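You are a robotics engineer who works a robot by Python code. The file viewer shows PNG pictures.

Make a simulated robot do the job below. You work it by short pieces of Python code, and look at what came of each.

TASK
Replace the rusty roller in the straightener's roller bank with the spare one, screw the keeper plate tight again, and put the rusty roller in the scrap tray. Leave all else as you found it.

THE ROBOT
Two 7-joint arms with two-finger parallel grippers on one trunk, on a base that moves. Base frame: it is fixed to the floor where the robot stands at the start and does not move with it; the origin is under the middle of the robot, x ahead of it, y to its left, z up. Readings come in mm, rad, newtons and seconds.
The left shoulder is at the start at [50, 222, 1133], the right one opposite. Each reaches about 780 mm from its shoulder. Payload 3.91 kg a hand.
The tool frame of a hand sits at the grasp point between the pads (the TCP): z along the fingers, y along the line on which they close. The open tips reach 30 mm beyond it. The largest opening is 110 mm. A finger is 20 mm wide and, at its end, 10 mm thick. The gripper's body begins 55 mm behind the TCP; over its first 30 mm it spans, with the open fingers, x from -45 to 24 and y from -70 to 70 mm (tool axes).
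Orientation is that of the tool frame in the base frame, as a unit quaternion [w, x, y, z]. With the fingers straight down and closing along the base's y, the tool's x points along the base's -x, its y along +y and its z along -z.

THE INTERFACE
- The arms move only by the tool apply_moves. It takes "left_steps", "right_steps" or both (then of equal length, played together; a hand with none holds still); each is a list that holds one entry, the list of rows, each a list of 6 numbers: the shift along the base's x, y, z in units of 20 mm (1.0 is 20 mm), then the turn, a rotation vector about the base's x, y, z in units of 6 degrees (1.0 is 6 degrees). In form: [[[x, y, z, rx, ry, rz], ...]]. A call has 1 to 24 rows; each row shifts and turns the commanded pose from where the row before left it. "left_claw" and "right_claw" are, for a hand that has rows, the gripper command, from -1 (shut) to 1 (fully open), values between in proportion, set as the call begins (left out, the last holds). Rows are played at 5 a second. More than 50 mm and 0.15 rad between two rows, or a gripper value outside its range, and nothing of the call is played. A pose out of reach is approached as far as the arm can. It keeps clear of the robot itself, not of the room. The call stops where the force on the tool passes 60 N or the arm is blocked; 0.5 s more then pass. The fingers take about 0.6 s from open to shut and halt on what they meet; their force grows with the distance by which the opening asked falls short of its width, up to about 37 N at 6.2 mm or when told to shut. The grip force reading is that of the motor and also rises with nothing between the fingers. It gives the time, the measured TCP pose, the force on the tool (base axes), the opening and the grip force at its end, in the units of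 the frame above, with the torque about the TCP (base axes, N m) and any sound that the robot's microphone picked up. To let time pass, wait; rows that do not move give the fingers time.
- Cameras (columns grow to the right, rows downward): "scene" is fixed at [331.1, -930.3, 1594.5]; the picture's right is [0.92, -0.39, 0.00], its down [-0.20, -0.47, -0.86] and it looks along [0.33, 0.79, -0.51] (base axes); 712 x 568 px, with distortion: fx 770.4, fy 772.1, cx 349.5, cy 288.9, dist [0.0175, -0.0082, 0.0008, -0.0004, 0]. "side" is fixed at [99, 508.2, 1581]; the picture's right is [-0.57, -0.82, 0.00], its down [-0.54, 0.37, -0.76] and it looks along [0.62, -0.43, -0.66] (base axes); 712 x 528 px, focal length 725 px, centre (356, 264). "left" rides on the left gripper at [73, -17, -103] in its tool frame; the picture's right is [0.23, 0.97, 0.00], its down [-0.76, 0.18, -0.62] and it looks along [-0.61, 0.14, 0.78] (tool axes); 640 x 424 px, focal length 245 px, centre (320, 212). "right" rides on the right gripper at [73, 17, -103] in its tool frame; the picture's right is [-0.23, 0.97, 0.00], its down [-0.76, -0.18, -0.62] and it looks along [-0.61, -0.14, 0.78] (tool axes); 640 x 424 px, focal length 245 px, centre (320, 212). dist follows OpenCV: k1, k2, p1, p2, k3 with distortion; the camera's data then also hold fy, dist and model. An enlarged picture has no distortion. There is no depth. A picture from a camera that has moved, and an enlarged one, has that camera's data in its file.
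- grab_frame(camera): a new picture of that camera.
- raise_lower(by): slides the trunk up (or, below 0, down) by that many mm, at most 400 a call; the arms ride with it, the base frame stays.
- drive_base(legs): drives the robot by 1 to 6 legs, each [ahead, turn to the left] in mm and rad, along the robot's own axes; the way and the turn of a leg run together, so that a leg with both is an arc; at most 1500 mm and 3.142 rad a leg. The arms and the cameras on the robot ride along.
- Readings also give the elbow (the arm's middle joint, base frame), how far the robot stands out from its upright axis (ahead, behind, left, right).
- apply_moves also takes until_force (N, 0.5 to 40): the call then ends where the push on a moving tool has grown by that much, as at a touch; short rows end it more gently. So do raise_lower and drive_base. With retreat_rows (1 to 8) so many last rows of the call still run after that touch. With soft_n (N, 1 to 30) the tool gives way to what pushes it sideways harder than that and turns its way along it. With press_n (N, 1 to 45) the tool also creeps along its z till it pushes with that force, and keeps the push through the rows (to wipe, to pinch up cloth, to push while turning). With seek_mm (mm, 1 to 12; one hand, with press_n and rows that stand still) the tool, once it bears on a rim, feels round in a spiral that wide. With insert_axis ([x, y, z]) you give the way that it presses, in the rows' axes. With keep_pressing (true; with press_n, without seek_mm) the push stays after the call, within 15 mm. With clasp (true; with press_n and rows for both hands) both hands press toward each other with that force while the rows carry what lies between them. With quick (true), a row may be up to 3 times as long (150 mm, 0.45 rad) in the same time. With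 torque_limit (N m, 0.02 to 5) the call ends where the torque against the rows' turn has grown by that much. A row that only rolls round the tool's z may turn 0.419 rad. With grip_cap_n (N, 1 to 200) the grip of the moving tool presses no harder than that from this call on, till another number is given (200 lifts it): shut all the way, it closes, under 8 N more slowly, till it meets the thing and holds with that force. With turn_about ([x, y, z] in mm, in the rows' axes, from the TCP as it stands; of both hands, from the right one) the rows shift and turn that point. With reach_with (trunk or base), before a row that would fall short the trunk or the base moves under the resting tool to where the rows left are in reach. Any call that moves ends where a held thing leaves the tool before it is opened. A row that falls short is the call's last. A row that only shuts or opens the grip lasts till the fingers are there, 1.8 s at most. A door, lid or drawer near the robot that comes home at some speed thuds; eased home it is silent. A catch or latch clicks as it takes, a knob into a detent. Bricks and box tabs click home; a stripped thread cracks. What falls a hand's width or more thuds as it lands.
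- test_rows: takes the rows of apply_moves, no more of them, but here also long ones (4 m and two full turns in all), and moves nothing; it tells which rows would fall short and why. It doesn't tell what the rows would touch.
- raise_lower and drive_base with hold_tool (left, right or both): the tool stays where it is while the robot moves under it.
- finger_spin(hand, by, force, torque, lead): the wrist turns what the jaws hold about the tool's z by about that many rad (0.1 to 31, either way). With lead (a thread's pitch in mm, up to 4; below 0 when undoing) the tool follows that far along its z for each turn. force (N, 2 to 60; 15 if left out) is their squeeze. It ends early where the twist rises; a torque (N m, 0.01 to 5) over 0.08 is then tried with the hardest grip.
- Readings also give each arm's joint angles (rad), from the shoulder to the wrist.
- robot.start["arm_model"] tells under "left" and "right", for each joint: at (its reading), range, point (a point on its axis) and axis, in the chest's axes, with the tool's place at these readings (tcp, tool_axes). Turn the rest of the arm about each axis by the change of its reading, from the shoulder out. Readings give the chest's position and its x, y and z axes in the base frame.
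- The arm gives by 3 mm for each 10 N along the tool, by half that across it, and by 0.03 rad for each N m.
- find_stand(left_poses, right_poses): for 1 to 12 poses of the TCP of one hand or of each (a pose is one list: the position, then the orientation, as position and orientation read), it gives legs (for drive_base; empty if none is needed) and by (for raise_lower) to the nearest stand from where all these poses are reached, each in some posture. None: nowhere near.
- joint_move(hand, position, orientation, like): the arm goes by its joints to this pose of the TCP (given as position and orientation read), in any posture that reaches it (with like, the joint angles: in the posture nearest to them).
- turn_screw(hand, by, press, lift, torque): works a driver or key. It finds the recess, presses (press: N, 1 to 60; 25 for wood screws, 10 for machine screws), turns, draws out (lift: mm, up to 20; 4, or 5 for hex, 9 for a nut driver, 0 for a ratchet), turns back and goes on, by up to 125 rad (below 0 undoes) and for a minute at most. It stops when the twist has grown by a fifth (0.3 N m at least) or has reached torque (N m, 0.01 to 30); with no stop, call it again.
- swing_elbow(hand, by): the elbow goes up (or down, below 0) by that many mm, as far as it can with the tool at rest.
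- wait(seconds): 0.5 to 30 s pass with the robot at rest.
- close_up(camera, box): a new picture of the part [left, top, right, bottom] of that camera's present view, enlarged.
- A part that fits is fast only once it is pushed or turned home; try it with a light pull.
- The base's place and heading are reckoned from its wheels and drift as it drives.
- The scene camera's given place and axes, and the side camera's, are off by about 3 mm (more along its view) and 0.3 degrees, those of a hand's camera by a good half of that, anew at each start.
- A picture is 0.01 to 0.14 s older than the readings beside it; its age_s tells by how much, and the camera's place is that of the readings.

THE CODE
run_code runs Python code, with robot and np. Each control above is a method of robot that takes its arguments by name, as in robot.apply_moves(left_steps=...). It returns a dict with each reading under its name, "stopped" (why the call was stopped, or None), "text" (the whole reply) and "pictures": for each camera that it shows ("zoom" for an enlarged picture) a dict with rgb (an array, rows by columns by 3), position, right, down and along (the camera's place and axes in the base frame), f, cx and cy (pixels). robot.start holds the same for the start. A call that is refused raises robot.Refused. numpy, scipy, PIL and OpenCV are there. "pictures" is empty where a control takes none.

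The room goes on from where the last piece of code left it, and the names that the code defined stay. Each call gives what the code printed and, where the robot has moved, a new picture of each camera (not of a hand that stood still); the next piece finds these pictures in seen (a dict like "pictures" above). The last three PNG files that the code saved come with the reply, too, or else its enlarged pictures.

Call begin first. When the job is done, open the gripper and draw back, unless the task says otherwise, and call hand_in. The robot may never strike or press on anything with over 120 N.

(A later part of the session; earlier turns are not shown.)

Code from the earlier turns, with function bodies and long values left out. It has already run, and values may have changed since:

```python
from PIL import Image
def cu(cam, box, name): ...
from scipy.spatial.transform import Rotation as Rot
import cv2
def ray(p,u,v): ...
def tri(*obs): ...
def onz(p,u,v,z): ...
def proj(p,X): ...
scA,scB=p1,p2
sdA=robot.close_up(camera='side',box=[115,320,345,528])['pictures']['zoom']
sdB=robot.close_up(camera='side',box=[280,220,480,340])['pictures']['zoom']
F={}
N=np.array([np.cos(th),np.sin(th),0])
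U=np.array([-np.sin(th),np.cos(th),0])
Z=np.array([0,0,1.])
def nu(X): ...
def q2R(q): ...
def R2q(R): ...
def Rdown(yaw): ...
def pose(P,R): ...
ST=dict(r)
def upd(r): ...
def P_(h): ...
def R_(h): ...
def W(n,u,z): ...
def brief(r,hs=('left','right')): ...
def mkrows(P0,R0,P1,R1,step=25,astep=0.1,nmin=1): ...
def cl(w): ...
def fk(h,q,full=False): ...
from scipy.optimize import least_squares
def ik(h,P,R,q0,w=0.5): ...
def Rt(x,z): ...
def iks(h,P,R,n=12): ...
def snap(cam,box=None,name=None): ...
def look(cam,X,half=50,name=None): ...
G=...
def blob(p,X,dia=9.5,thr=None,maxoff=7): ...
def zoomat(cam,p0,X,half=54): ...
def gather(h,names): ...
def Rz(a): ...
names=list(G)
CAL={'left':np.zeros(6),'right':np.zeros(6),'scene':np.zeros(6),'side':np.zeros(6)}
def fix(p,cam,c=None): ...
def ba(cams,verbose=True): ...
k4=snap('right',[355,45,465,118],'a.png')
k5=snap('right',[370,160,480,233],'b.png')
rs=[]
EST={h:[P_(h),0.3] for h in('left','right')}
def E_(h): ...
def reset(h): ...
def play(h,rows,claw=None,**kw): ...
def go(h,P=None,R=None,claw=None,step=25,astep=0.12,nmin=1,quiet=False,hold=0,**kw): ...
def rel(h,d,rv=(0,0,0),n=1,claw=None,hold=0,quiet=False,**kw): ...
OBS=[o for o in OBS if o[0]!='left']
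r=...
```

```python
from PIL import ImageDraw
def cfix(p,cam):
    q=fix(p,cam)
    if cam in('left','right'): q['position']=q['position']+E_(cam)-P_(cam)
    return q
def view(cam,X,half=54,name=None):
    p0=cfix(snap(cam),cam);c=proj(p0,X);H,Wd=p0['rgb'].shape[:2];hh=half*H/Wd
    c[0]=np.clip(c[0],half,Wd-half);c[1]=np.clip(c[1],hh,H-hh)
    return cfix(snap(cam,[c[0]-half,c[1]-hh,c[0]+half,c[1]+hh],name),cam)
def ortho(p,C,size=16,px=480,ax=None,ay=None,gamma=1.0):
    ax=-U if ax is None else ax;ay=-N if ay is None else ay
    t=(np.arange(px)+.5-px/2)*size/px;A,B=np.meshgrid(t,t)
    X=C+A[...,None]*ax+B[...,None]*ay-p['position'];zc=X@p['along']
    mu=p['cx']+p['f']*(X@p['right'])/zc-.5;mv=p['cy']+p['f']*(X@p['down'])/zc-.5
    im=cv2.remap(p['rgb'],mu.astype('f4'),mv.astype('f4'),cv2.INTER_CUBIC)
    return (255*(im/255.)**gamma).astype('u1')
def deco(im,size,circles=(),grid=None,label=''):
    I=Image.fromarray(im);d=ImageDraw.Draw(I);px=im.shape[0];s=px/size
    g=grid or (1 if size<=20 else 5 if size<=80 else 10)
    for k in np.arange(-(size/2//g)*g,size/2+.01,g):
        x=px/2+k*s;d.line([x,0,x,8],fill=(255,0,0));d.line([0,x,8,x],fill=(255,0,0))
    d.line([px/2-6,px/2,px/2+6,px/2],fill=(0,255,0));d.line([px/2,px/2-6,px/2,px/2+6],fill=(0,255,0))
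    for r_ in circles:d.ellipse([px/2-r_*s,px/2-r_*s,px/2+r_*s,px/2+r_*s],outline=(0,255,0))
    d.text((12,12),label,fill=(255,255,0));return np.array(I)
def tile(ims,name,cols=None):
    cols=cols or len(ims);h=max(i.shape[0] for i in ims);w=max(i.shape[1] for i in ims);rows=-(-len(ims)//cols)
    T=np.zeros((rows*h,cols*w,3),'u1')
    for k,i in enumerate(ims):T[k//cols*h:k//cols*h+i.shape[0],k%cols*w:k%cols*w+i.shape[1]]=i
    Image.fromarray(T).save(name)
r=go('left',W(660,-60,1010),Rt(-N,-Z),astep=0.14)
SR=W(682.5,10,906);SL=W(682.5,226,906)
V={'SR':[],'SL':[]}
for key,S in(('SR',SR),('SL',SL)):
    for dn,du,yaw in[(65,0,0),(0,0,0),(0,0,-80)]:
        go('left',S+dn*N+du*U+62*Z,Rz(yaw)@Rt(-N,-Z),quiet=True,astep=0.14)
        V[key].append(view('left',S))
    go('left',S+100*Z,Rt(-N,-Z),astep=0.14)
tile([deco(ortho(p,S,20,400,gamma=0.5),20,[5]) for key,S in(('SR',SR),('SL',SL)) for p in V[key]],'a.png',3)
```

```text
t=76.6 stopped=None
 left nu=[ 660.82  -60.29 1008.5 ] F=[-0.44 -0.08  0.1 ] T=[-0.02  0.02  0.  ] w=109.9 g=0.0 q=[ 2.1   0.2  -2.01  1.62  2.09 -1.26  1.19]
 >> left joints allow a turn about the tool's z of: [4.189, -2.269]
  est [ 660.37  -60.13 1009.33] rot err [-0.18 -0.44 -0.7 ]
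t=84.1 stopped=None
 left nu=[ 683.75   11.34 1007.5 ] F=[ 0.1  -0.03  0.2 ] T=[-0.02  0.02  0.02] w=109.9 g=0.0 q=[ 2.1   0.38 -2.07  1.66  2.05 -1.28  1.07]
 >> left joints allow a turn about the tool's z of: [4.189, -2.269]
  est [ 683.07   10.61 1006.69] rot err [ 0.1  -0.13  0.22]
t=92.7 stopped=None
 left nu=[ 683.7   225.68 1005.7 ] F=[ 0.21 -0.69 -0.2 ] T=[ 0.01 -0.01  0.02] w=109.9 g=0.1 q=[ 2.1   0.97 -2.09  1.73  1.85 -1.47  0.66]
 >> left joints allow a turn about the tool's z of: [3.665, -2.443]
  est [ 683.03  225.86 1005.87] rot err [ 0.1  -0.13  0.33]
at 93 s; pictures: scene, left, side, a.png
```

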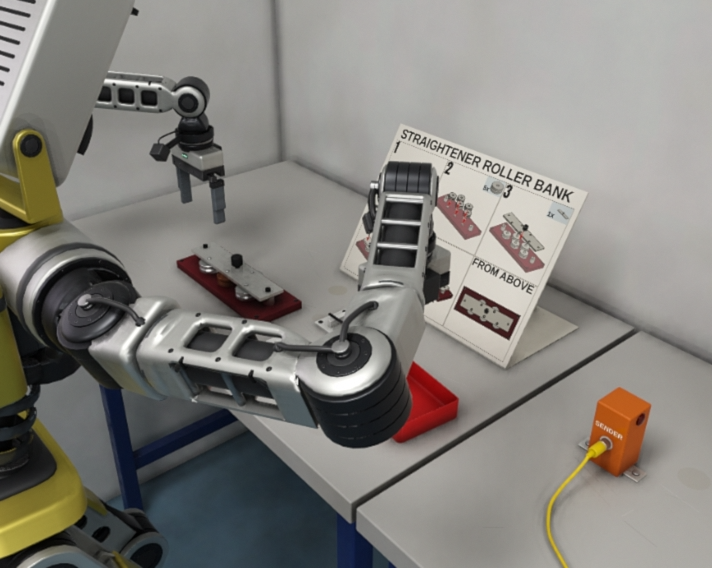

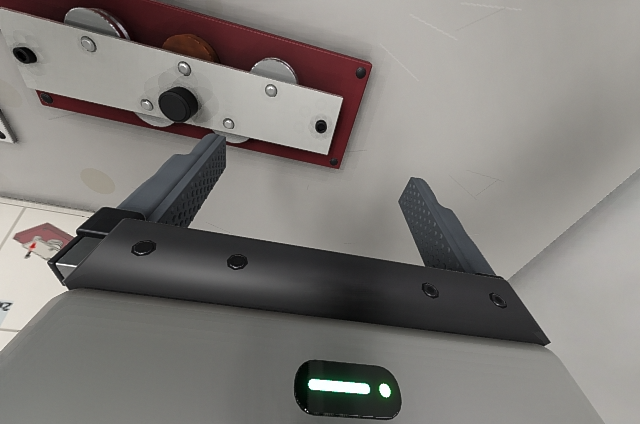

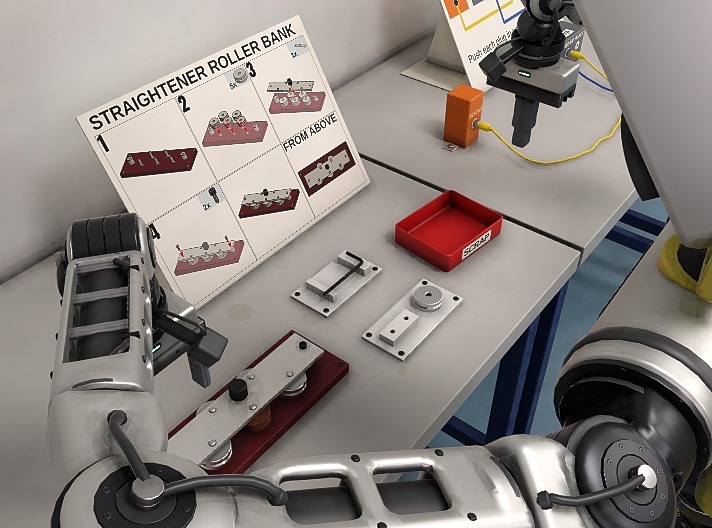

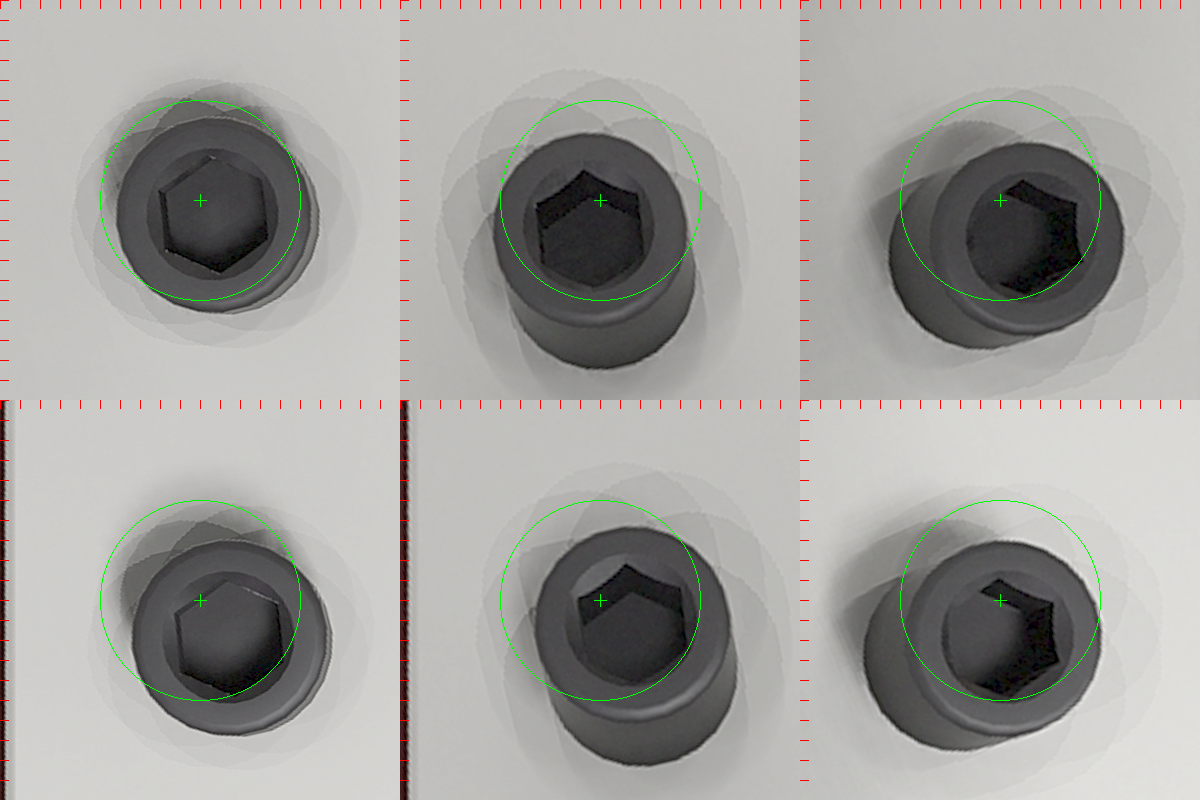

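```python
SR=W(681.2,9.4,906);SL=W(681.0,225.2,906)
go('left',W(600,230,1060),quiet=True)
reset('right')
go('right',W(690,-200,1020),Rt(U,-Z),claw=cl(30),quiet=True)
go('right',W(738,-160,945),Rt(U,-Z),claw=cl(60))
kv=view('right',W(750,-140,882.5),130)
k6=view('right',W(738,-95,882.5));k7=view('right',W(752,-186,882.5))
tile([deco(ortho(kv,W(750,-140,882.5),120,600),120),deco(ortho(k6,W(738,-100,882.5),40,600),40,grid=2)],'a.png')
tile([deco(ortho(fix(k5,'right'),W(755,-180,882.5),50,600),50,grid=2),deco(ortho(fix(k4,'right'),W(738,-100,882.5),40,600),40,grid=2)],'b.png')
```

```text
t=97.2 stopped=None
 right nu=[ 738.18 -162.3   945.  ] F=[-0.01  0.32 -0.1 ] T=[-0.02 -0.02 -0.03] w=60.3 g=0.1 q=[ 1.7   0.41 -1.77  1.44 -1.44  1.45 -0.55]
 >> right joints allow a turn about the tool's z of: [3.84, -2.443]
  est [ 738.09 -161.08  945.  ] rot err [-0.12 -0.23  0.05]
at 97 s; pictures: scene, right, left, side, a.png, b.png
```

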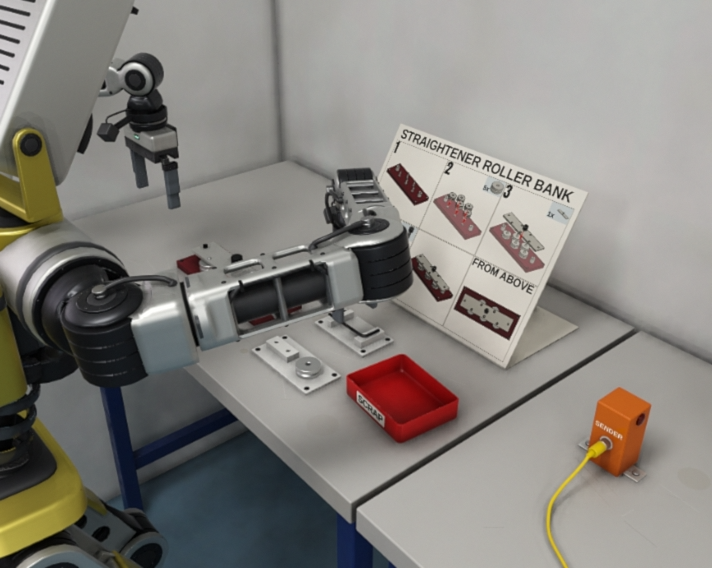

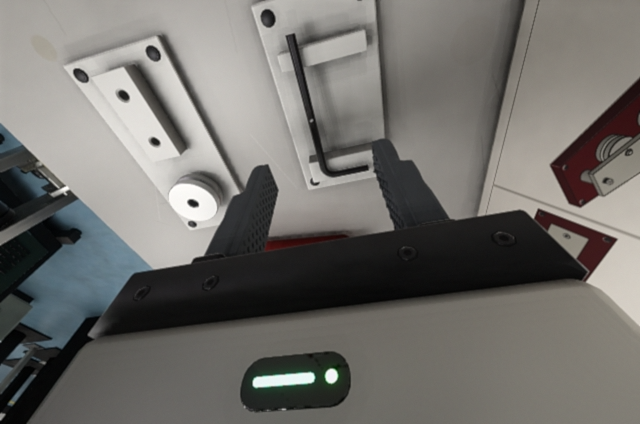

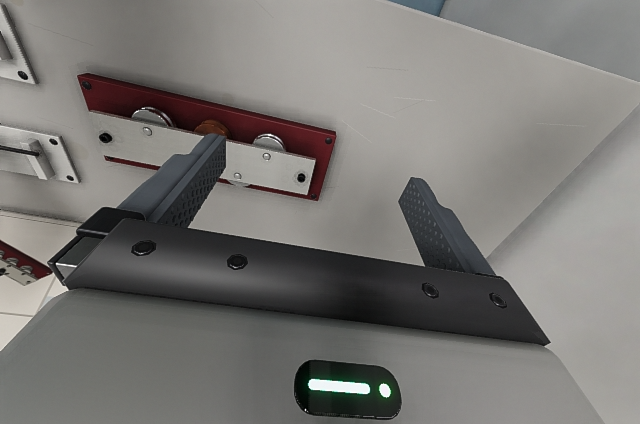

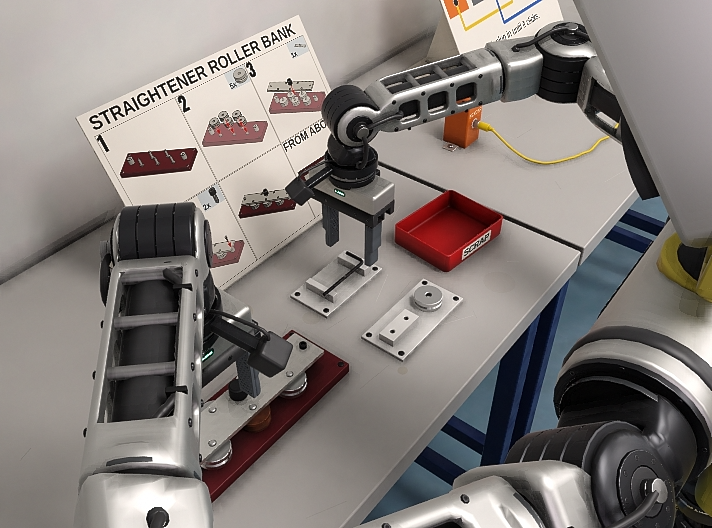

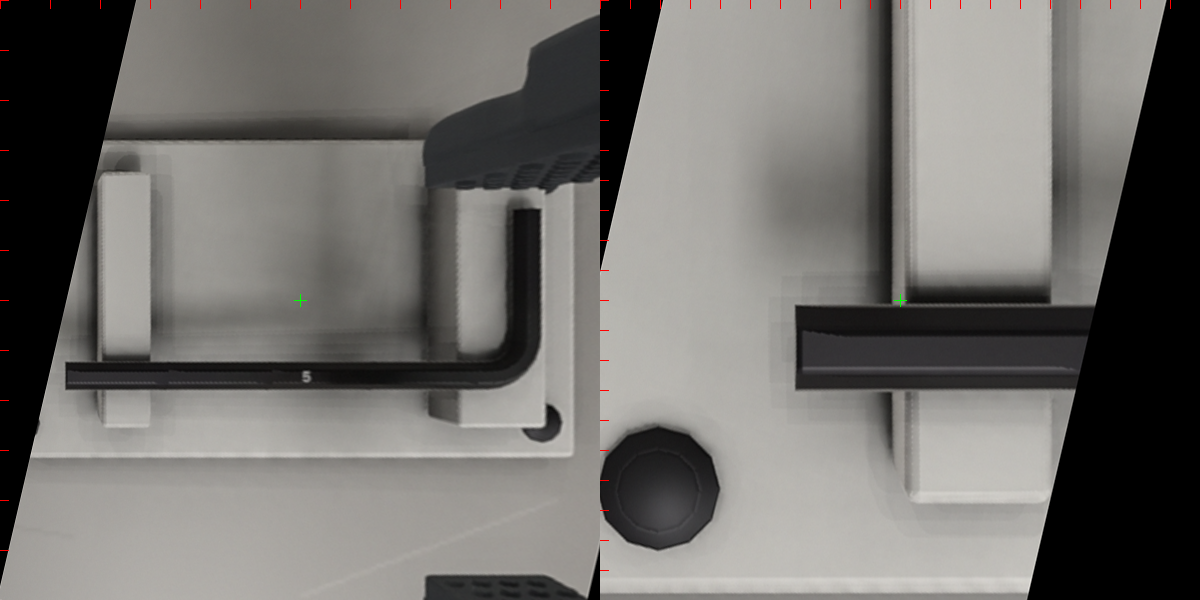

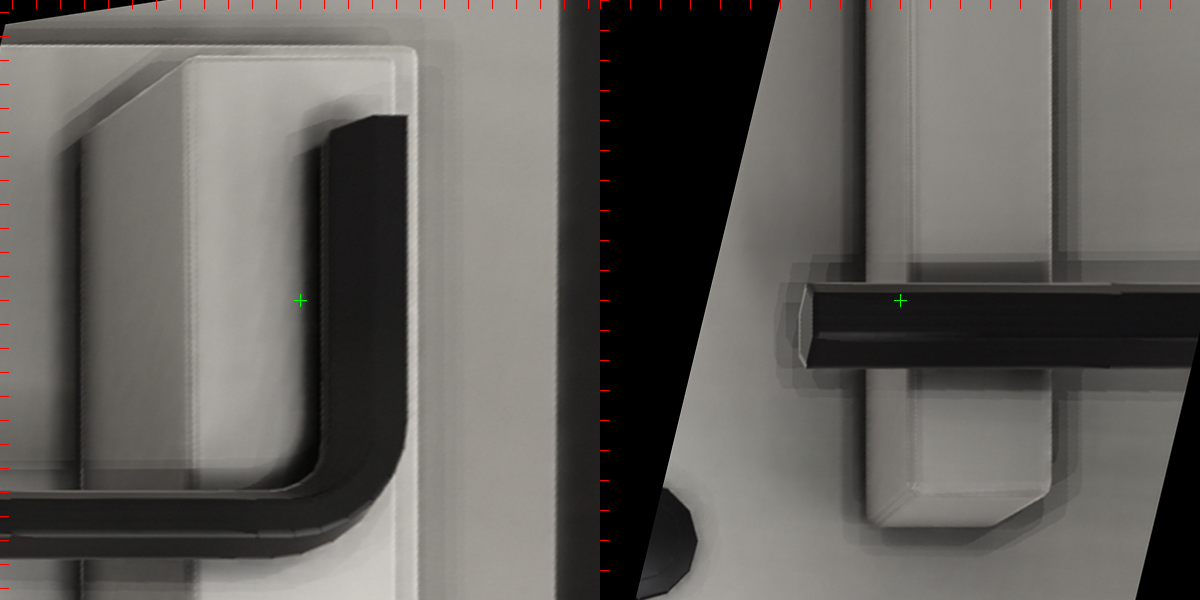

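```python
go('right',W(735.2,-124,935),Rt(U,-Z),claw=cl(22),quiet=True,step=15)
go('right',W(735.2,-124,905),Rt(U,-Z),step=8,until_force=6)
kv=view('right',W(735,-124,882.5),90,'a.png')
Image.fromarray(deco(ortho(kv,E_('right')*[1,1,0]+883*Z,80,600),80)).save('b.png')
sv=view('side',W(735,-124,876),60,'c.png')
```

```text
t=100.2 stopped=None
 right nu=[ 733.8 -123.3  905.1] F=[0.21 0.35 0.6 ] T=[-0.02 -0.01  0.  ] w=22.0 g=0.0 q=[ 1.62  0.3  -1.79  1.37 -1.48  1.38 -0.49]
 >> right joints allow a turn about the tool's z of: [3.491, -2.443]
  est [ 734.76 -123.78  905.03] rot err [-0.16  0.02 -0.27]
at 100 s; pictures: scene, right, side, a.png, b.png, c.png
```

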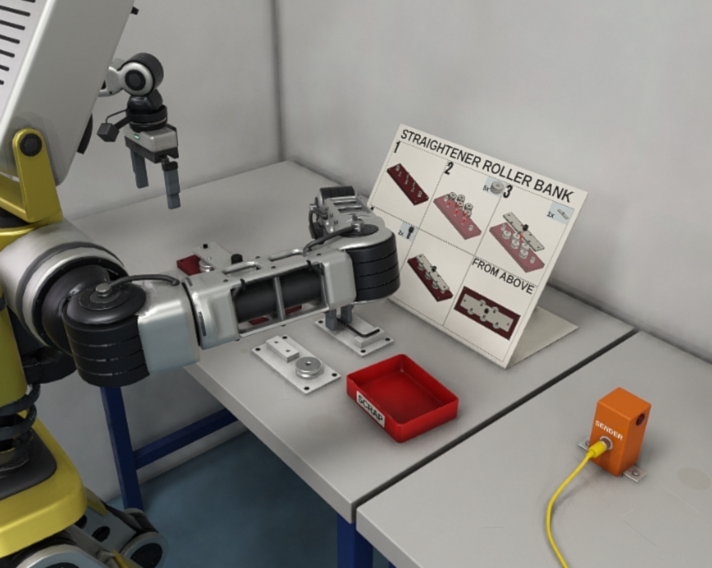

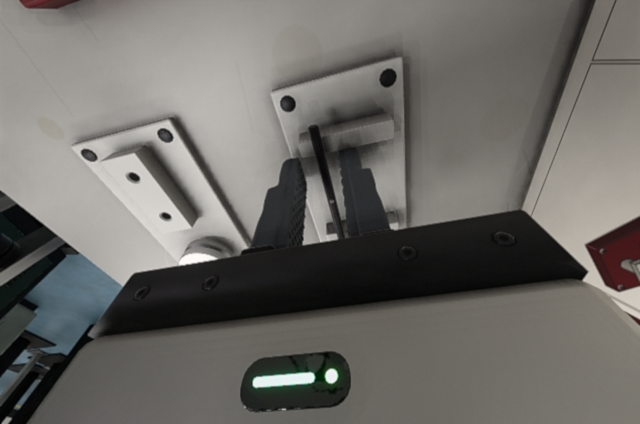

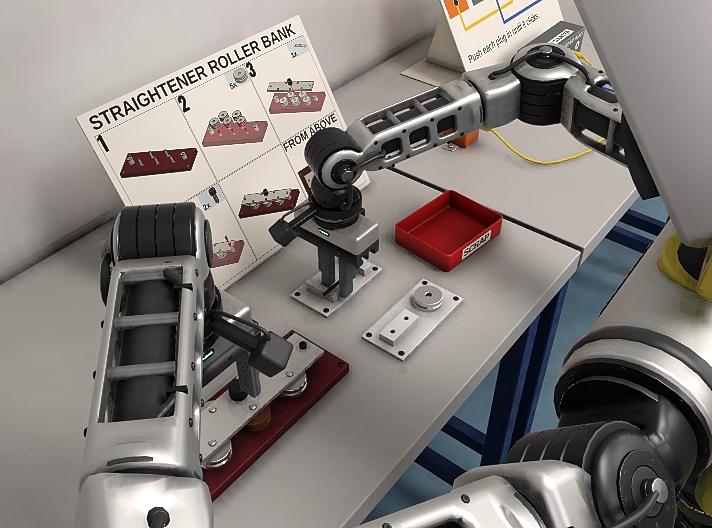

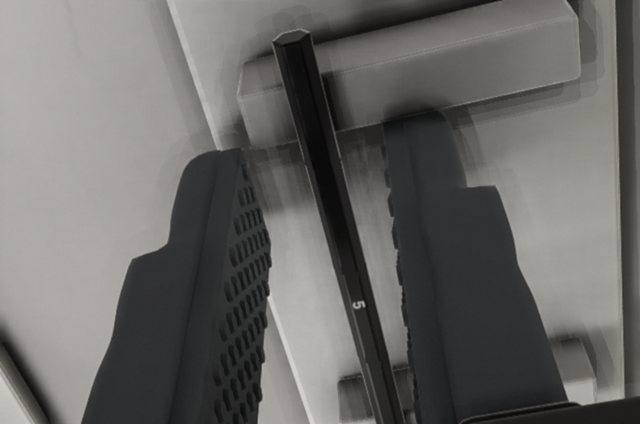

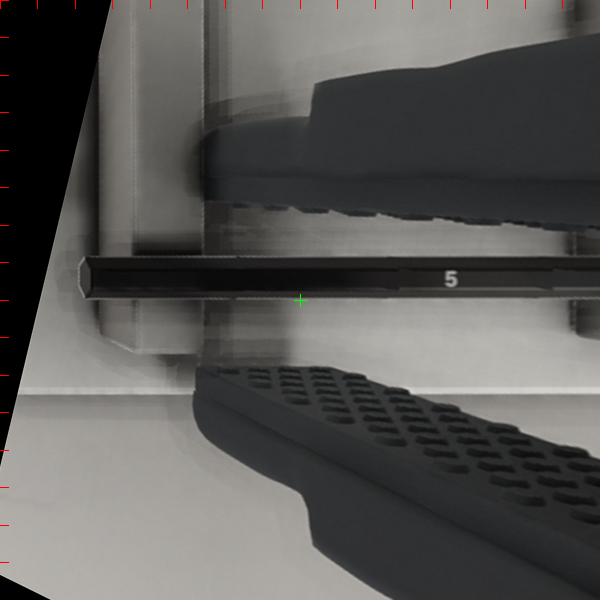

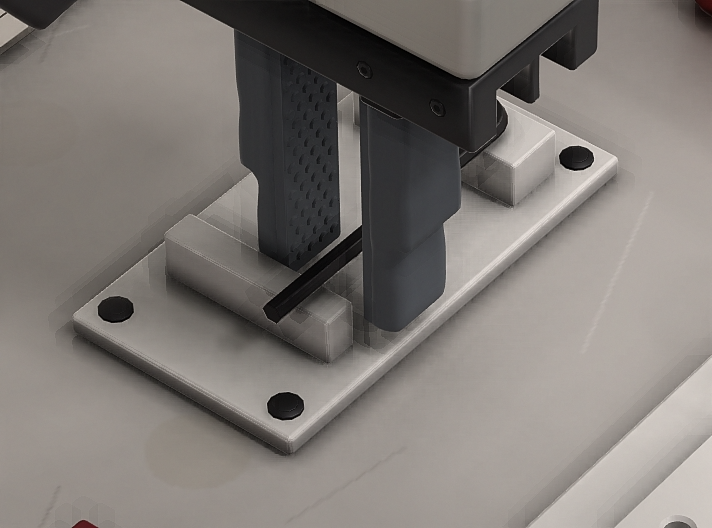

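```python
def loc(h,names,verbose=True):
    p0=cfix(snap(h),h);A=np.zeros((3,3));b=np.zeros(3);got=[]
    for n in names:
        if proj(p0,G[n])[1]>245: continue
        p=zoomat(h,p0,G[n])
        if p is None:continue
        p=cfix(p,h);c=blob(p,G[n])
        if c is None:continue
        o,d=ray(p,*c);M=(np.eye(3)-np.outer(d,d))/0.15**2;A+=M;b+=M@(G[n]-o);got.append(n)
    A+=np.eye(3)/1.0**2;dx=np.linalg.solve(A,b)
    if verbose:print('loc',got,'true-est',nu(dx),'true',nu(E_(h)+dx),'read',nu(P_(h)))
    return E_(h)+dx
loc('right',names)
rel('right',1.8*N,hold=1)
KEYPOSE=loc('right',names)
rel('right',[0,0,0],claw=-1,hold=4)
kv=view('right',W(735,-124,882.5),90,'a.png')
rel('right',[0,0,25],n=5)
sv=view('side',W(745,-140,900),60,'c.png')
sv=view('scene',W(745,-140,900),60,'b.png')
```

```text
loc ['kb1', 'kb3', 'sbA', 'sbB'] true-est [-0.84  0.94  0.4 ] true [ 733.91 -122.84  905.43] read [ 733.8 -123.3  905.1]
t=100.8 stopped=None
 right nu=[ 736.66 -123.85  906.3 ] F=[ 0.24 -0.59  0.1 ] T=[0.02 0.01 0.02] w=22.0 g=0.0 q=[ 1.62  0.29 -1.79  1.36 -1.48  1.39 -0.5 ]
 >> right joints allow a turn about the tool's z of: [3.491, -2.443]
  est [ 736.58 -123.8   905.36]
loc ['kb1', 'kb3', 'sbA', 'sbB'] true-est [ 0.06 -0.07  0.34] true [ 736.64 -123.87  905.7 ] read [ 736.66 -123.85  906.3 ]
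t=102.2 stopped=None
 right nu=[ 736.69 -123.75  906.1 ] F=[-1.05  0.32 -0.3 ] T=[-0.01  0.01  0.01] w=4.4 g=37.1 q=[ 1.62  0.29 -1.79  1.36 -1.48  1.39 -0.5 ]
 >> right joints allow a turn about the tool's z of: [3.491, -2.443]
  est [ 736.58 -123.8   905.36]
t=103.5 stopped=None
 right nu=[ 738.53 -123.89  931.6 ] F=[ 0.22  0.04 -0.9 ] T=[-0.01 -0.01 -0.01] w=4.4 g=37.3 q=[ 1.66  0.3  -1.76  1.37 -1.45  1.43 -0.5 ]
 >> right joints allow a turn about the tool's z of: [3.491, -2.443]
  est [ 737.07 -123.82  930.67]
at 104 s; pictures: scene, right, side, a.png, c.png, b.png
```

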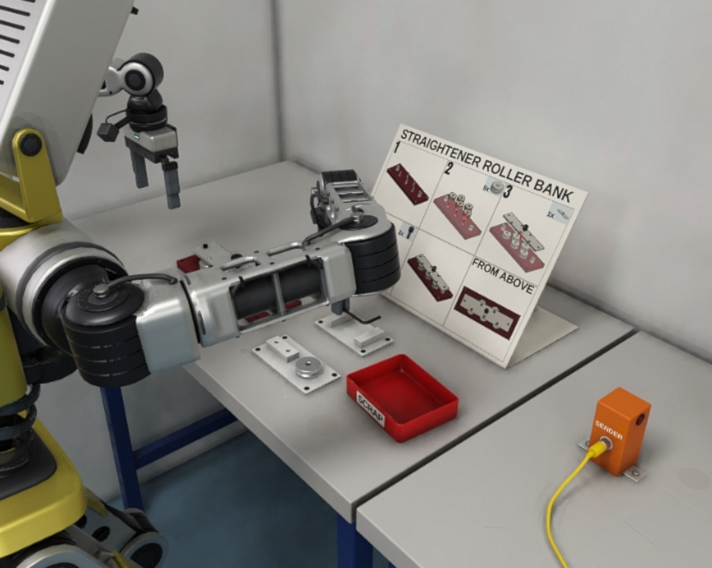

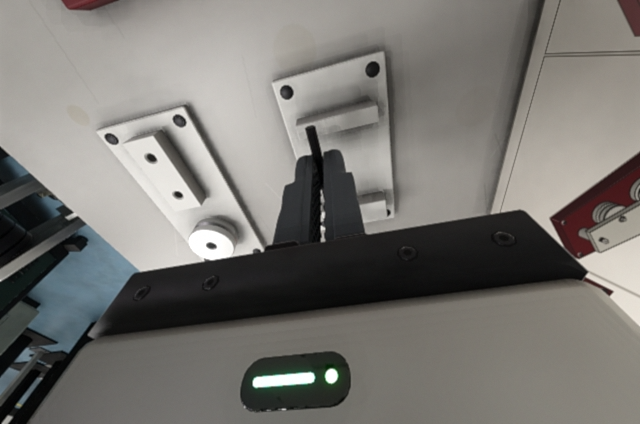

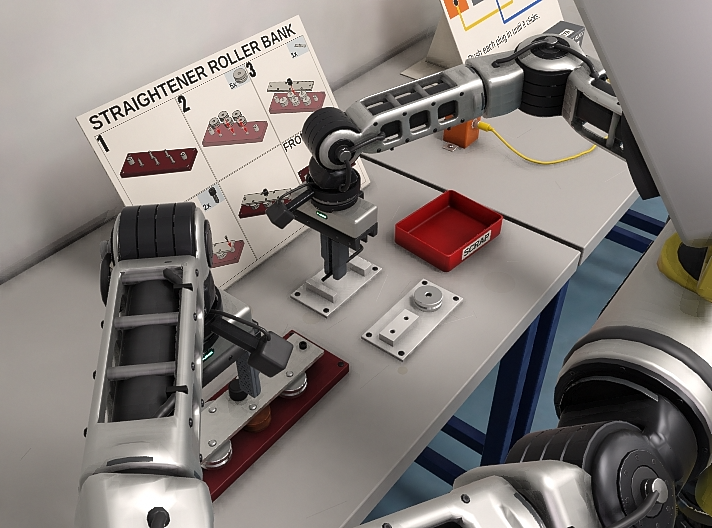

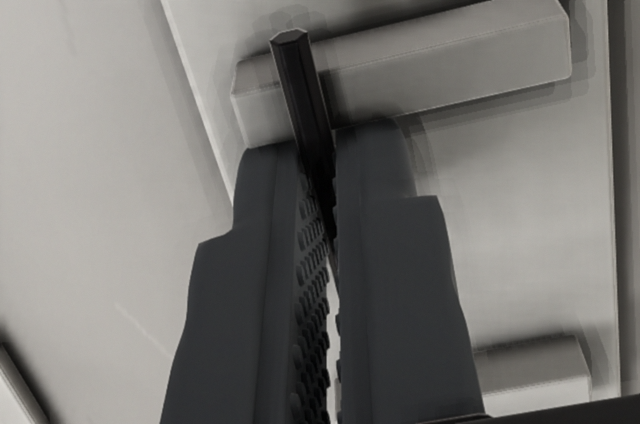

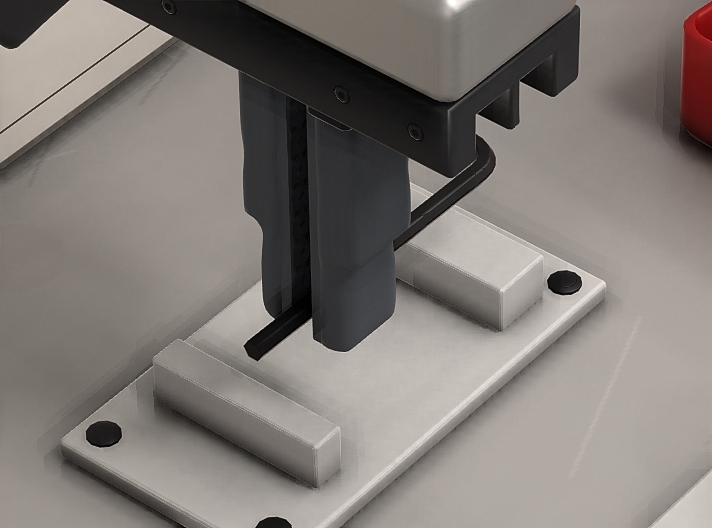

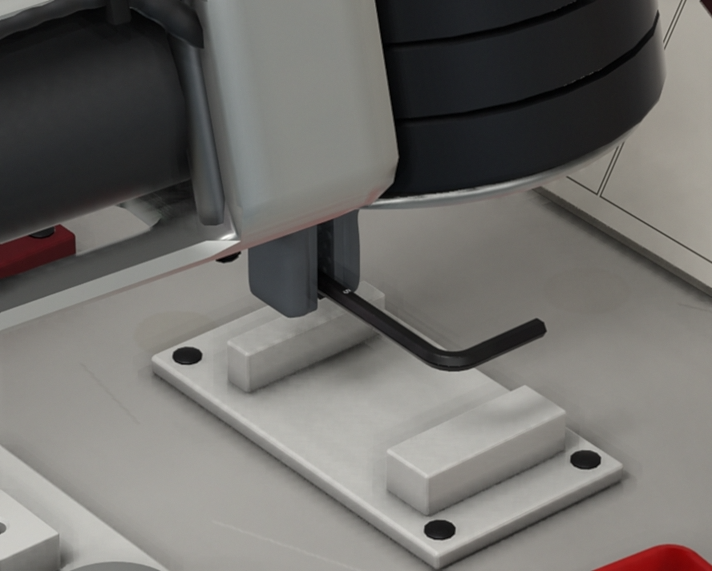

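```python
KR=np.array([-61.4,0,22.7])
def hand_over(PR,psi,d=28,zk=21):
    RR=Rz(psi)@Rt(U,-Z);C=PR+RR@KR;l=RR[:,0];s=RR[:,1]
    return RR,C+d*l-zk*s,Rt(-l,s)
def path_ik(h,poses,q0=None,n=8):
    q=np.array(ST[h+'_joint angles']) if q0 is None else q0;P0,R0=fk(h,q)
    for P,R in poses:
        rv=Rot.from_matrix(R@R0.T).as_rotvec();em=0
        for t in np.linspace(0,1,n+1)[1:]:
            q,e=ik(h,P0+t*(P-P0),Rot.from_rotvec(t*rv).as_matrix()@R0,q);em=max(em,e)
        pts=fk(h,q,True)[2];print('  ',h,q,'err %.1f'%em,'elbow',nu(pts[3]),'wrist',nu(pts[5]));P0,R0=P,R
    return q
for PRh,psi in[(W(680,-150,1040),-70),(W(680,-150,1040),-90),(W(700,-120,1040),-55)]:
    RR,PL,RL=hand_over(PRh,psi);print(psi,nu(PL))
    path_ik('right',[(PRh,RR)])
    path_ik('left',[(PL-70*RL[:,2],RL),(PL,RL)])
```

```text
-70 [ 641.43 -141.69 1017.3 ]
   right [ 1.93  0.46 -1.73  1.65 -1.25  1.55  0.83] err 0.0 elbow [ 551.54 -408.5  1230.29] wrist [ 680.08 -150.04 1230.  ]
   left [ 1.06  0.91 -1.47  2.22  1.98  0.08  0.74] err 0.0 elbow [ 453.89  372.81 1042.04] wrist [ 552.48  102.61 1017.35]
   left [ 1.3   0.65 -1.7   2.07  2.2   0.26  0.62] err 0.0 elbow [ 519.77  315.49 1067.11] wrist [ 576.42   36.83 1017.34]
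-90 [ 646.6 -129.  1017.3]
   right [ 1.95  0.46 -1.76  1.65 -1.24  1.53  1.17] err 0.0 elbow [ 550.13 -407.77 1234.95] wrist [ 680.08 -150.06 1230.  ]
   left [ 1.07  0.84 -1.34  1.86  2.85 -0.6  -0.08] err 0.0 elbow [ 469.61  358.16 1037.84] wrist [ 646.56  130.99 1017.36]
   left [ 1.12  0.64 -1.4   1.82  2.81 -0.44 -0.05] err 0.0 elbow [ 507.12  313.44 1030.21] wrist [ 646.56   60.99 1017.36]
-55 [ 660.6  -121.96 1017.3 ]
   right [ 1.89  0.34 -1.71  1.5  -1.27  1.57  0.54] err 0.0 elbow [ 564.97 -375.07 1225.47] wrist [ 700.07 -120.02 1230.  ]
   left [ 0.55  0.81 -0.99  2.35  0.08 -0.37  2.38] err 0.0 elbow [404.05 352.02 956.72] wrist [ 511.48   91.02 1017.35]
   left [ 0.69  0.57 -1.08  2.15  0.1  -0.43  2.34] err 0.0 elbow [454.71 295.04 942.3 ] wrist [ 551.63   33.68 1017.34]
at 104 s; pictures: none, as the robot has not moved
```

```python
def hand_over(C,tilt=45,psi=-90,d=28,zk=21):
    RR=Rz(psi+90)@Rot.from_rotvec(N*np.radians(tilt)).as_matrix()@Rt(N,-Z);PR=C-RR@KR;l=RR[:,0];s=RR[:,1]
    return PR,RR,C+d*l-zk*s,Rt(-l,s)
PRh,RR,PL,RL=hand_over(W(620,-90,1000));print(nu(RR[:,2]),nu(RL[:,2]),nu(PRh),nu(PL))
path_ik('right',[(W(720,-124,1000),Rt(U,-Z)),(PRh,RR)])
path_ik('left',[(PL-70*RL[:,2],RL),(PL,RL)])
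go('right',W(725,-124,1000),quiet=True)
go('right',PRh,RR)
go('left',PL-70*RL[:,2],RL,claw=cl(26))
```

```text
[-0.    0.71 -0.71] [ 0.   -0.71 -0.71] [ 681.4  -106.05 1016.05] [ 648.    -75.15 1014.85]
   right [ 1.78  0.34 -1.7   1.44 -1.37  1.54 -0.46] err 0.0 elbow [ 573.73 -372.79 1194.57] wrist [ 720.01 -123.98 1190.  ]
   right [ 1.65  0.75 -1.63  1.8  -1.06  0.89  0.9 ] err 0.0 elbow [ 524.29 -482.52 1154.27] wrist [ 681.46 -240.44 1150.35]
   left [ 1.94  0.8  -1.82  1.91  2.3  -0.85  0.86] err 0.0 elbow [ 489.38  349.53 1211.66] wrist [ 647.97  108.67 1198.73]
   left [ 1.86  0.64 -1.89  1.89  2.2  -0.67  0.93] err 0.0 elbow [ 522.21  313.4  1202.99] wrist [ 647.97   59.17 1149.23]
t=108.0 stopped=None
 right nu=[ 682.28 -105.35 1016.6 ] F=[-0.19  0.06 -0.2 ] T=[-0.01  0.   -0.04] w=4.4 g=36.8 q=[ 1.66  0.75 -1.63  1.8  -1.05  0.89  0.9 ]
 >> right joints allow a turn about the tool's z of: [2.967, -4.014]
  est [ 681.75 -105.77 1016.27] rot err [ 0.16  0.07 -0.1 ]
t=110.7 stopped=None
 left nu=[ 648.58  -26.24 1064.8 ] F=[0.34 0.42 0.2 ] T=[-0.06 -0.01  0.01] w=26.6 g=0.0 q=[ 1.94  0.8  -1.82  1.91  2.31 -0.85  0.85]
 >> left joints allow a turn about the tool's z of: [4.014, -2.443]
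  est [ 648.26  -25.91 1064.55] rot err [-0.36  0.32 -0.12]
at 111 s; pictures: scene, right, left, side
```

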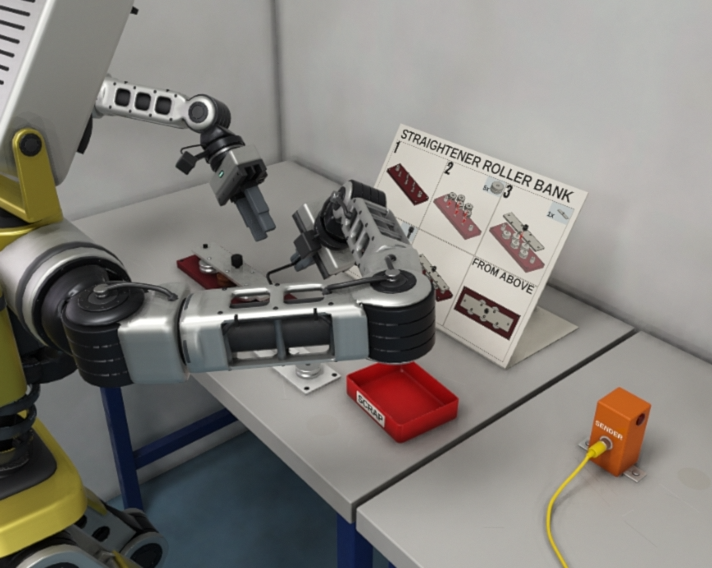

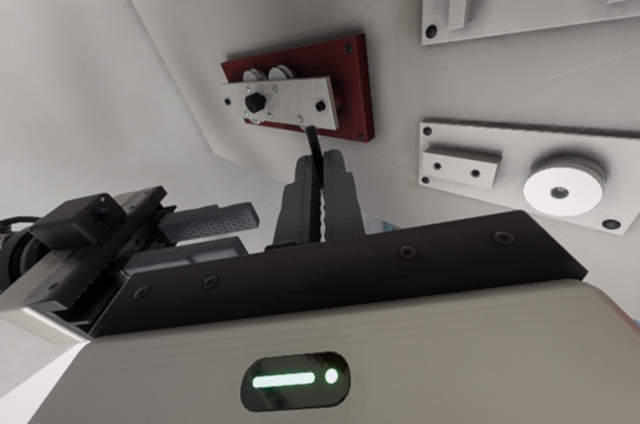

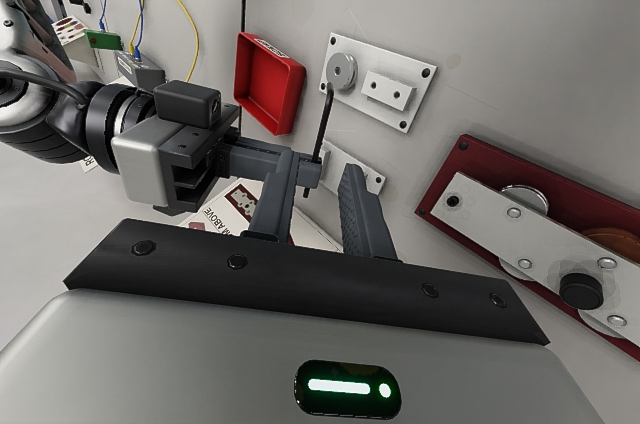

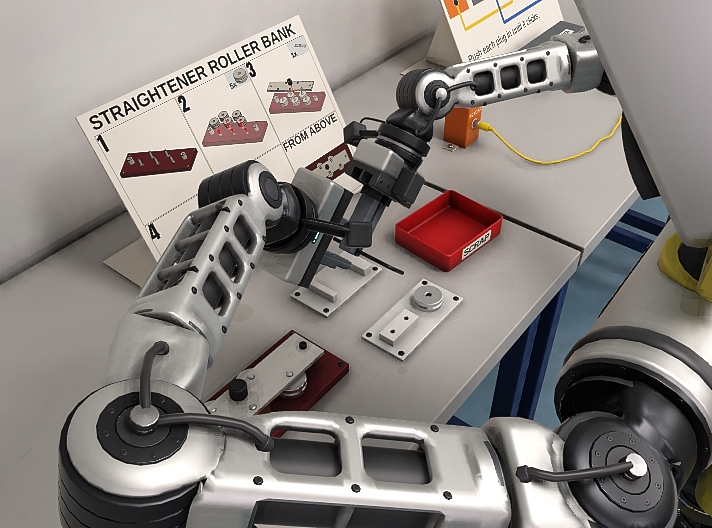

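```python
def keypts(C,l,s,rb=7):
    a=np.linspace(0,np.pi/2,7)
    return [C+92.1*l]+[C+rb*(l+s)-rb*(np.cos(t)*s+np.sin(t)*l) for t in a]+[C+33.5*s]
def overlay(p,lines,col=(0,255,0),gamma=0.7):
    I=Image.fromarray((255*(p['rgb']/255.)**gamma).astype('u1'));d=ImageDraw.Draw(I)
    for L_ in lines:
        pts=[tuple(proj(p,X)) for X in L_]
        if len(pts)>1:d.line(pts,fill=col)
        for q in(pts[0],pts[-1]):d.ellipse([q[0]-2,q[1]-2,q[0]+2,q[1]+2],outline=(255,0,0))
    return np.array(I)
def keyR(): R=R_('right');return E_('right')+R@KR,R[:,0],R[:,1]
go('left',PL-25*RL[:,2],RL,step=10,until_force=5)
C,l,s=keyR()
p=view('left',C+20*l,80)
Image.fromarray(overlay(p,[keypts(C,l,s)])).save('a.png')
rows=mkrows(E_('left'),R_('left'),PL,RL,5)
print(robot.test_rows(left_steps=[rows])['text'])
```

```text
t=113.0 stopped=None
 left nu=[ 648.83  -57.43 1031.5 ] F=[-0.2   0.37 -0.1 ] T=[-0.03 -0.01 -0.01] w=26.6 g=0.0 q=[ 1.92  0.69 -1.89  1.91  2.26 -0.72  0.89]
 >> left joints allow a turn about the tool's z of: [4.014, -2.443]
  est [ 648.31  -57.46 1032.14] rot err [-0.04  0.06 -0.03]
every row is in reach
at 113 s; pictures: scene, left, side, a.png
```

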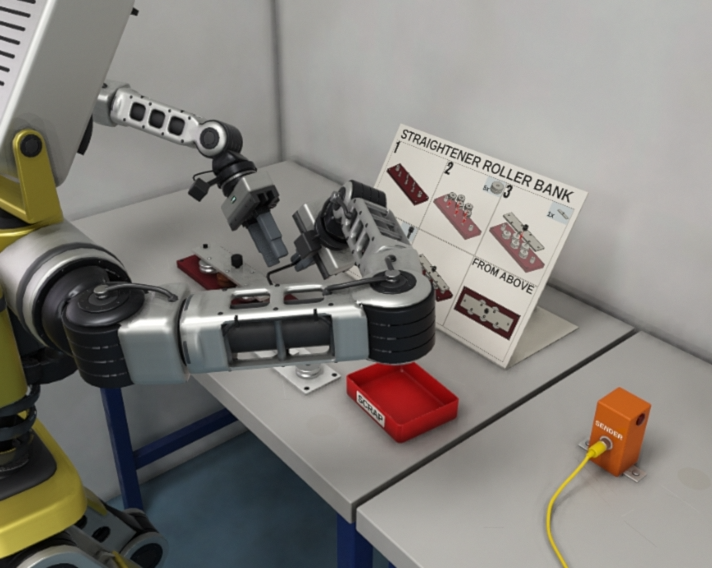

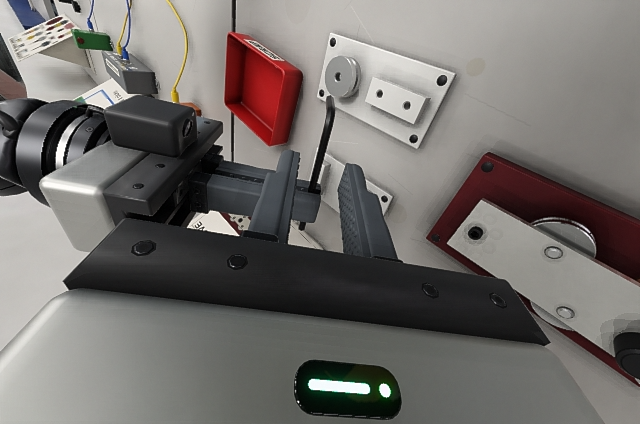

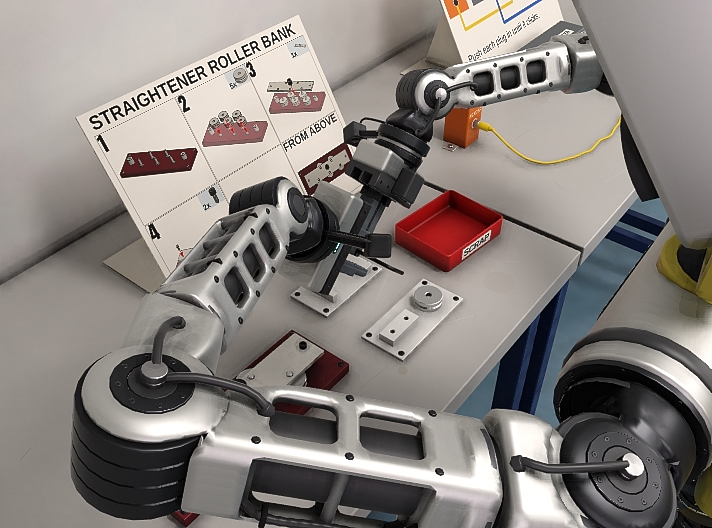

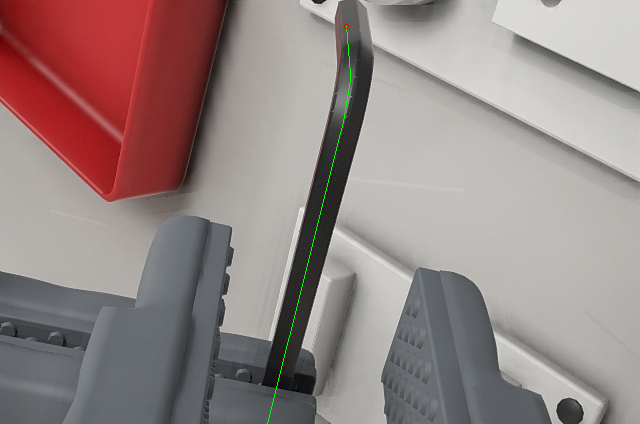

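```python
FO={'scene':[],'side':[]}
G['SR']=SR;G['SL']=SL
for n,uv in[('kb1',(358,160)),('sb1',(296,455)),('sb2',(420,395)),('sbA',(79,282)),('sbB',(198,230))]: FO['scene'].append((scB,n,np.array(uv)+.5))
for n,uv in[('SL',(190,94)),('SR',(488,300))]: FO['scene'].append((scA,n,np.array(uv)+.5))
for n,uv in[('kb1',(164,372)),('kb3',(62,314)),('sb1',(626,329)),('sb2',(515,273))]: FO['side'].append((sdB,n,np.array(uv)+.5))
for n,uv in[('SL',(207,350)),('SR',(541,59))]: FO['side'].append((sdA,n,np.array(uv)+.5))
def calfixed():
  for cam in FO:
    def f(c):
        res=[]
        for p,n,uv in FO[cam]:
            q=fix(p,cam,c);res+=list((proj(q,G[n])-uv)*((G[n]-q['position'])@q['along'])/q['f']/0.4)
        return np.r_[res,c[:3]/5,c[3:]/0.4]
    s_=least_squares(f,np.zeros(6));CAL[cam]=s_.x;print(cam,s_.x,s_.fun[:-6]*.4)
calfixed()
for n,a,b in [('screwL',(190,94),(207,350)),('screwR',(488,300),(541,59)),('knob',(340,148),(376,163)),
  ('pinL',(210,156),(311,311)),('pinM',(294,216),(414,219)),('pinR',(385,281),(507,135)),('pinBR',(414,221),(410,142)),
  ('boltFL',(78,169),(240,484)),('boltBR',(621,359),(512,37)),('plFL',(125,119),(228,411)),('plFR',(451,351),(594,79)),('plBR',(562,306),(521,34))]:
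    X,e=tri((fix(scA,'scene'),a[0]+.5,a[1]+.5),(fix(sdA,'side'),b[0]+.5,b[1]+.5));F[n]=X;print(n,nu(X),e)
for n,a,b in [('spare',(303,346),(528,316)),('park2',(212,289),(450,399)),('keytip',(397,124),(157,317)),('keyshort',(619,197),(237,167))]:
    X,e=tri((fix(scB,'scene'),a[0]+.5,a[1]+.5),(fix(sdB,'side'),b[0]+.5,b[1]+.5));F[n]=X;print(n,nu(X),e)
C,l,s=keyR()
ims=[overlay(view(c,C+15*s+10*l,60),[keypts(C,l,s)]) for c in('scene','side','left')]
tile(ims,'a.png',2)
```

```text
scene [-1.1  -3.05  2.45  0.2  -0.03 -0.14] [ 0.15 -0.19  0.09  0.1  -0.1   0.05 -0.24 -0.23  0.18 -0.37  0.01 -0.04 -0.11  0.65]
side [ 2.11  2.19 -3.49  0.22 -0.08 -0.05] [-0.16 -0.14 -0.15 -0.15  0.09 -0.02  0.   -0.02 -0.03 -0.11  0.26  0.45]
screwL [680.97 225.23 905.93] [0.04, 0.04]
screwR [681.43   9.5  906.61] [0.02, 0.02]
knob [686.11 116.77 924.1 ] [0.16, 0.16]
pinL [664.07 181.63 900.98] [0.17, 0.17]
pinM [663.84 117.52 901.53] [0.05, 0.05]
pinR [664.41  53.45 901.28] [0.14, 0.14]
pinBR [698.19  85.51 901.09] [0.01, 0.01]
boltFL [639.21 249.59 875.11] [0.0, 0.0]
boltBR [724.28 -13.49 875.47] [0.13, 0.13]
plFL [656.31 236.75 897.75] [0.19, 0.19]
plFR [656.84  -1.85 899.19] [0.2, 0.2]
plBR [706.06  -1.95 899.7 ] [0.45, 0.45]
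spare [ 622.04 -187.02  881.73] [0.27, 0.27]
park2 [ 621.17 -133.38  877.51] [0.08, 0.08]
keytip [736.23 -94.62 882.48] [0.4, 0.4]
keyshort [ 770.03 -186.53  881.94] [0.24, 0.24]
at 113 s; pictures: a.png
```

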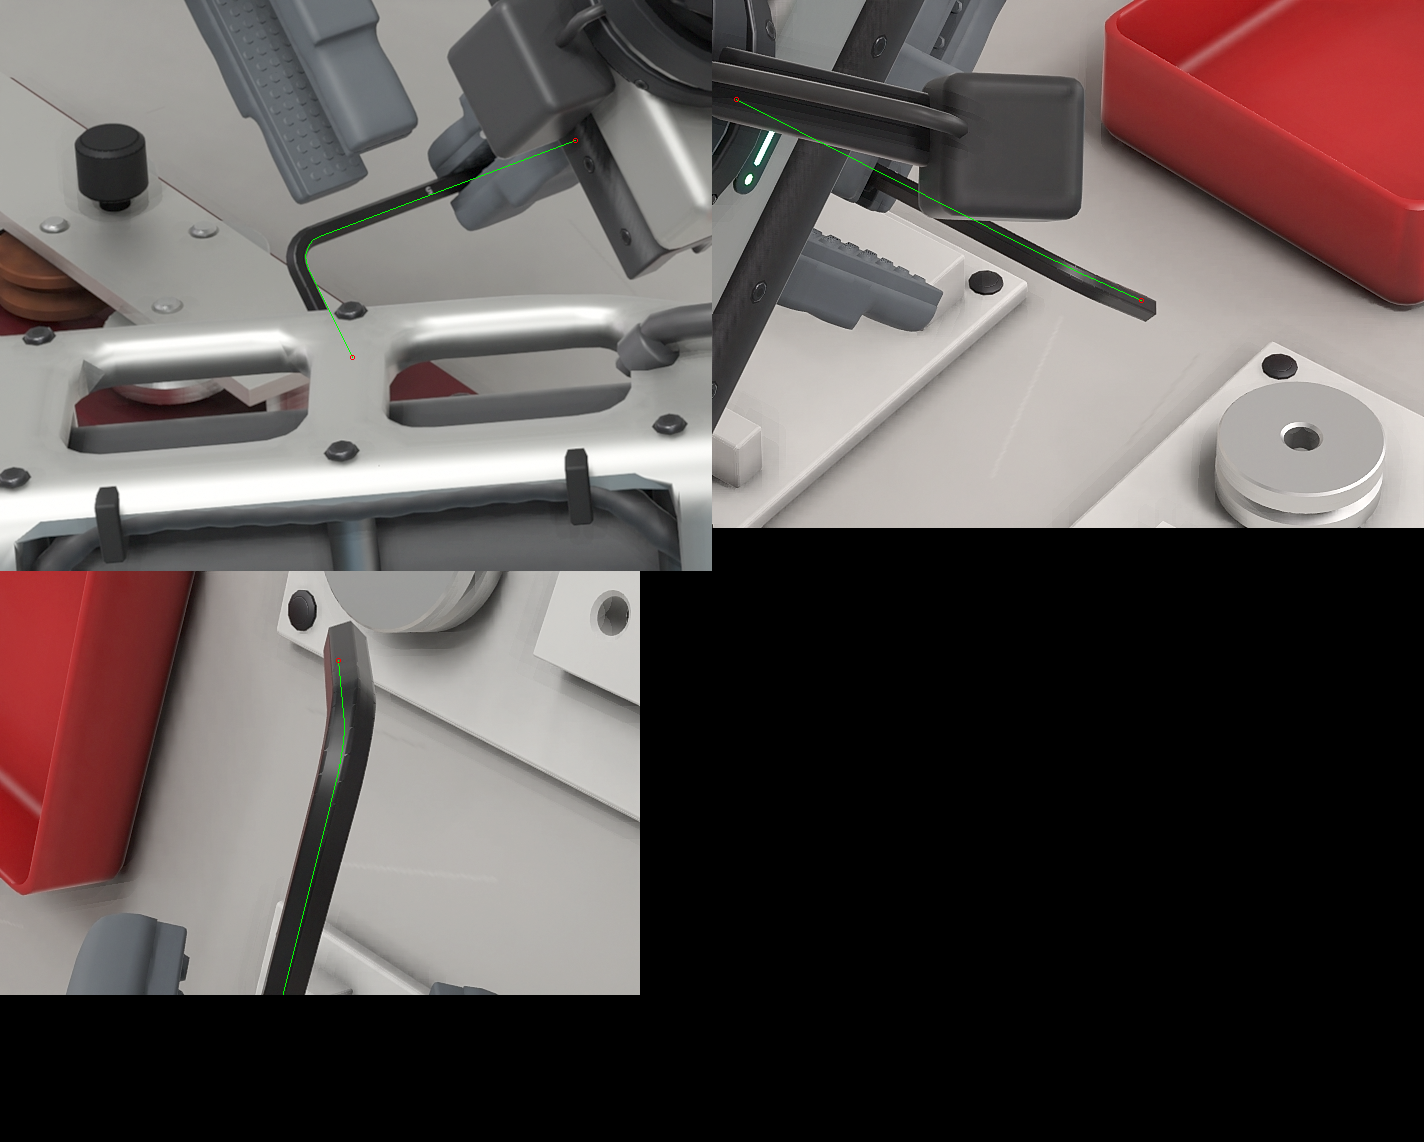

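```python
KR=np.array([-63.0,0,23.3])
C,l,s=keyR()
PL=C+29*l-21*s
go('left',PL,RL,step=5,until_force=4)
def tl(h,x,y,z): return E_(h)+R_(h)@np.array([x,y,z],float)
p=view('left',tl('left',15,0,30),70)
mid=[[tl('left',-20,0,21),tl('left',29,0,21),tl('left',29,0,54.5)],[tl('left',10,-13.3,30),tl('left',10,13.3,30)]]
tile([overlay(p,mid),overlay(view('scene',C+15*s+10*l,60),mid)],'a.png')
```

```text
t=114.3 stopped=None
 left nu=[ 649.71  -74.71 1014.5 ] F=[-0.59  0.8  -0.3 ] T=[ 0.02 -0.05  0.01] w=26.6 g=0.0 q=[ 1.89  0.64 -1.91  1.9   2.23 -0.66  0.92]
 >> left joints allow a turn about the tool's z of: [4.189, -2.443]
  est [ 648.37  -74.54 1014.64] rot err [-0.06 -0.09 -0.09]
at 114 s; pictures: scene, left, side, a.png
```

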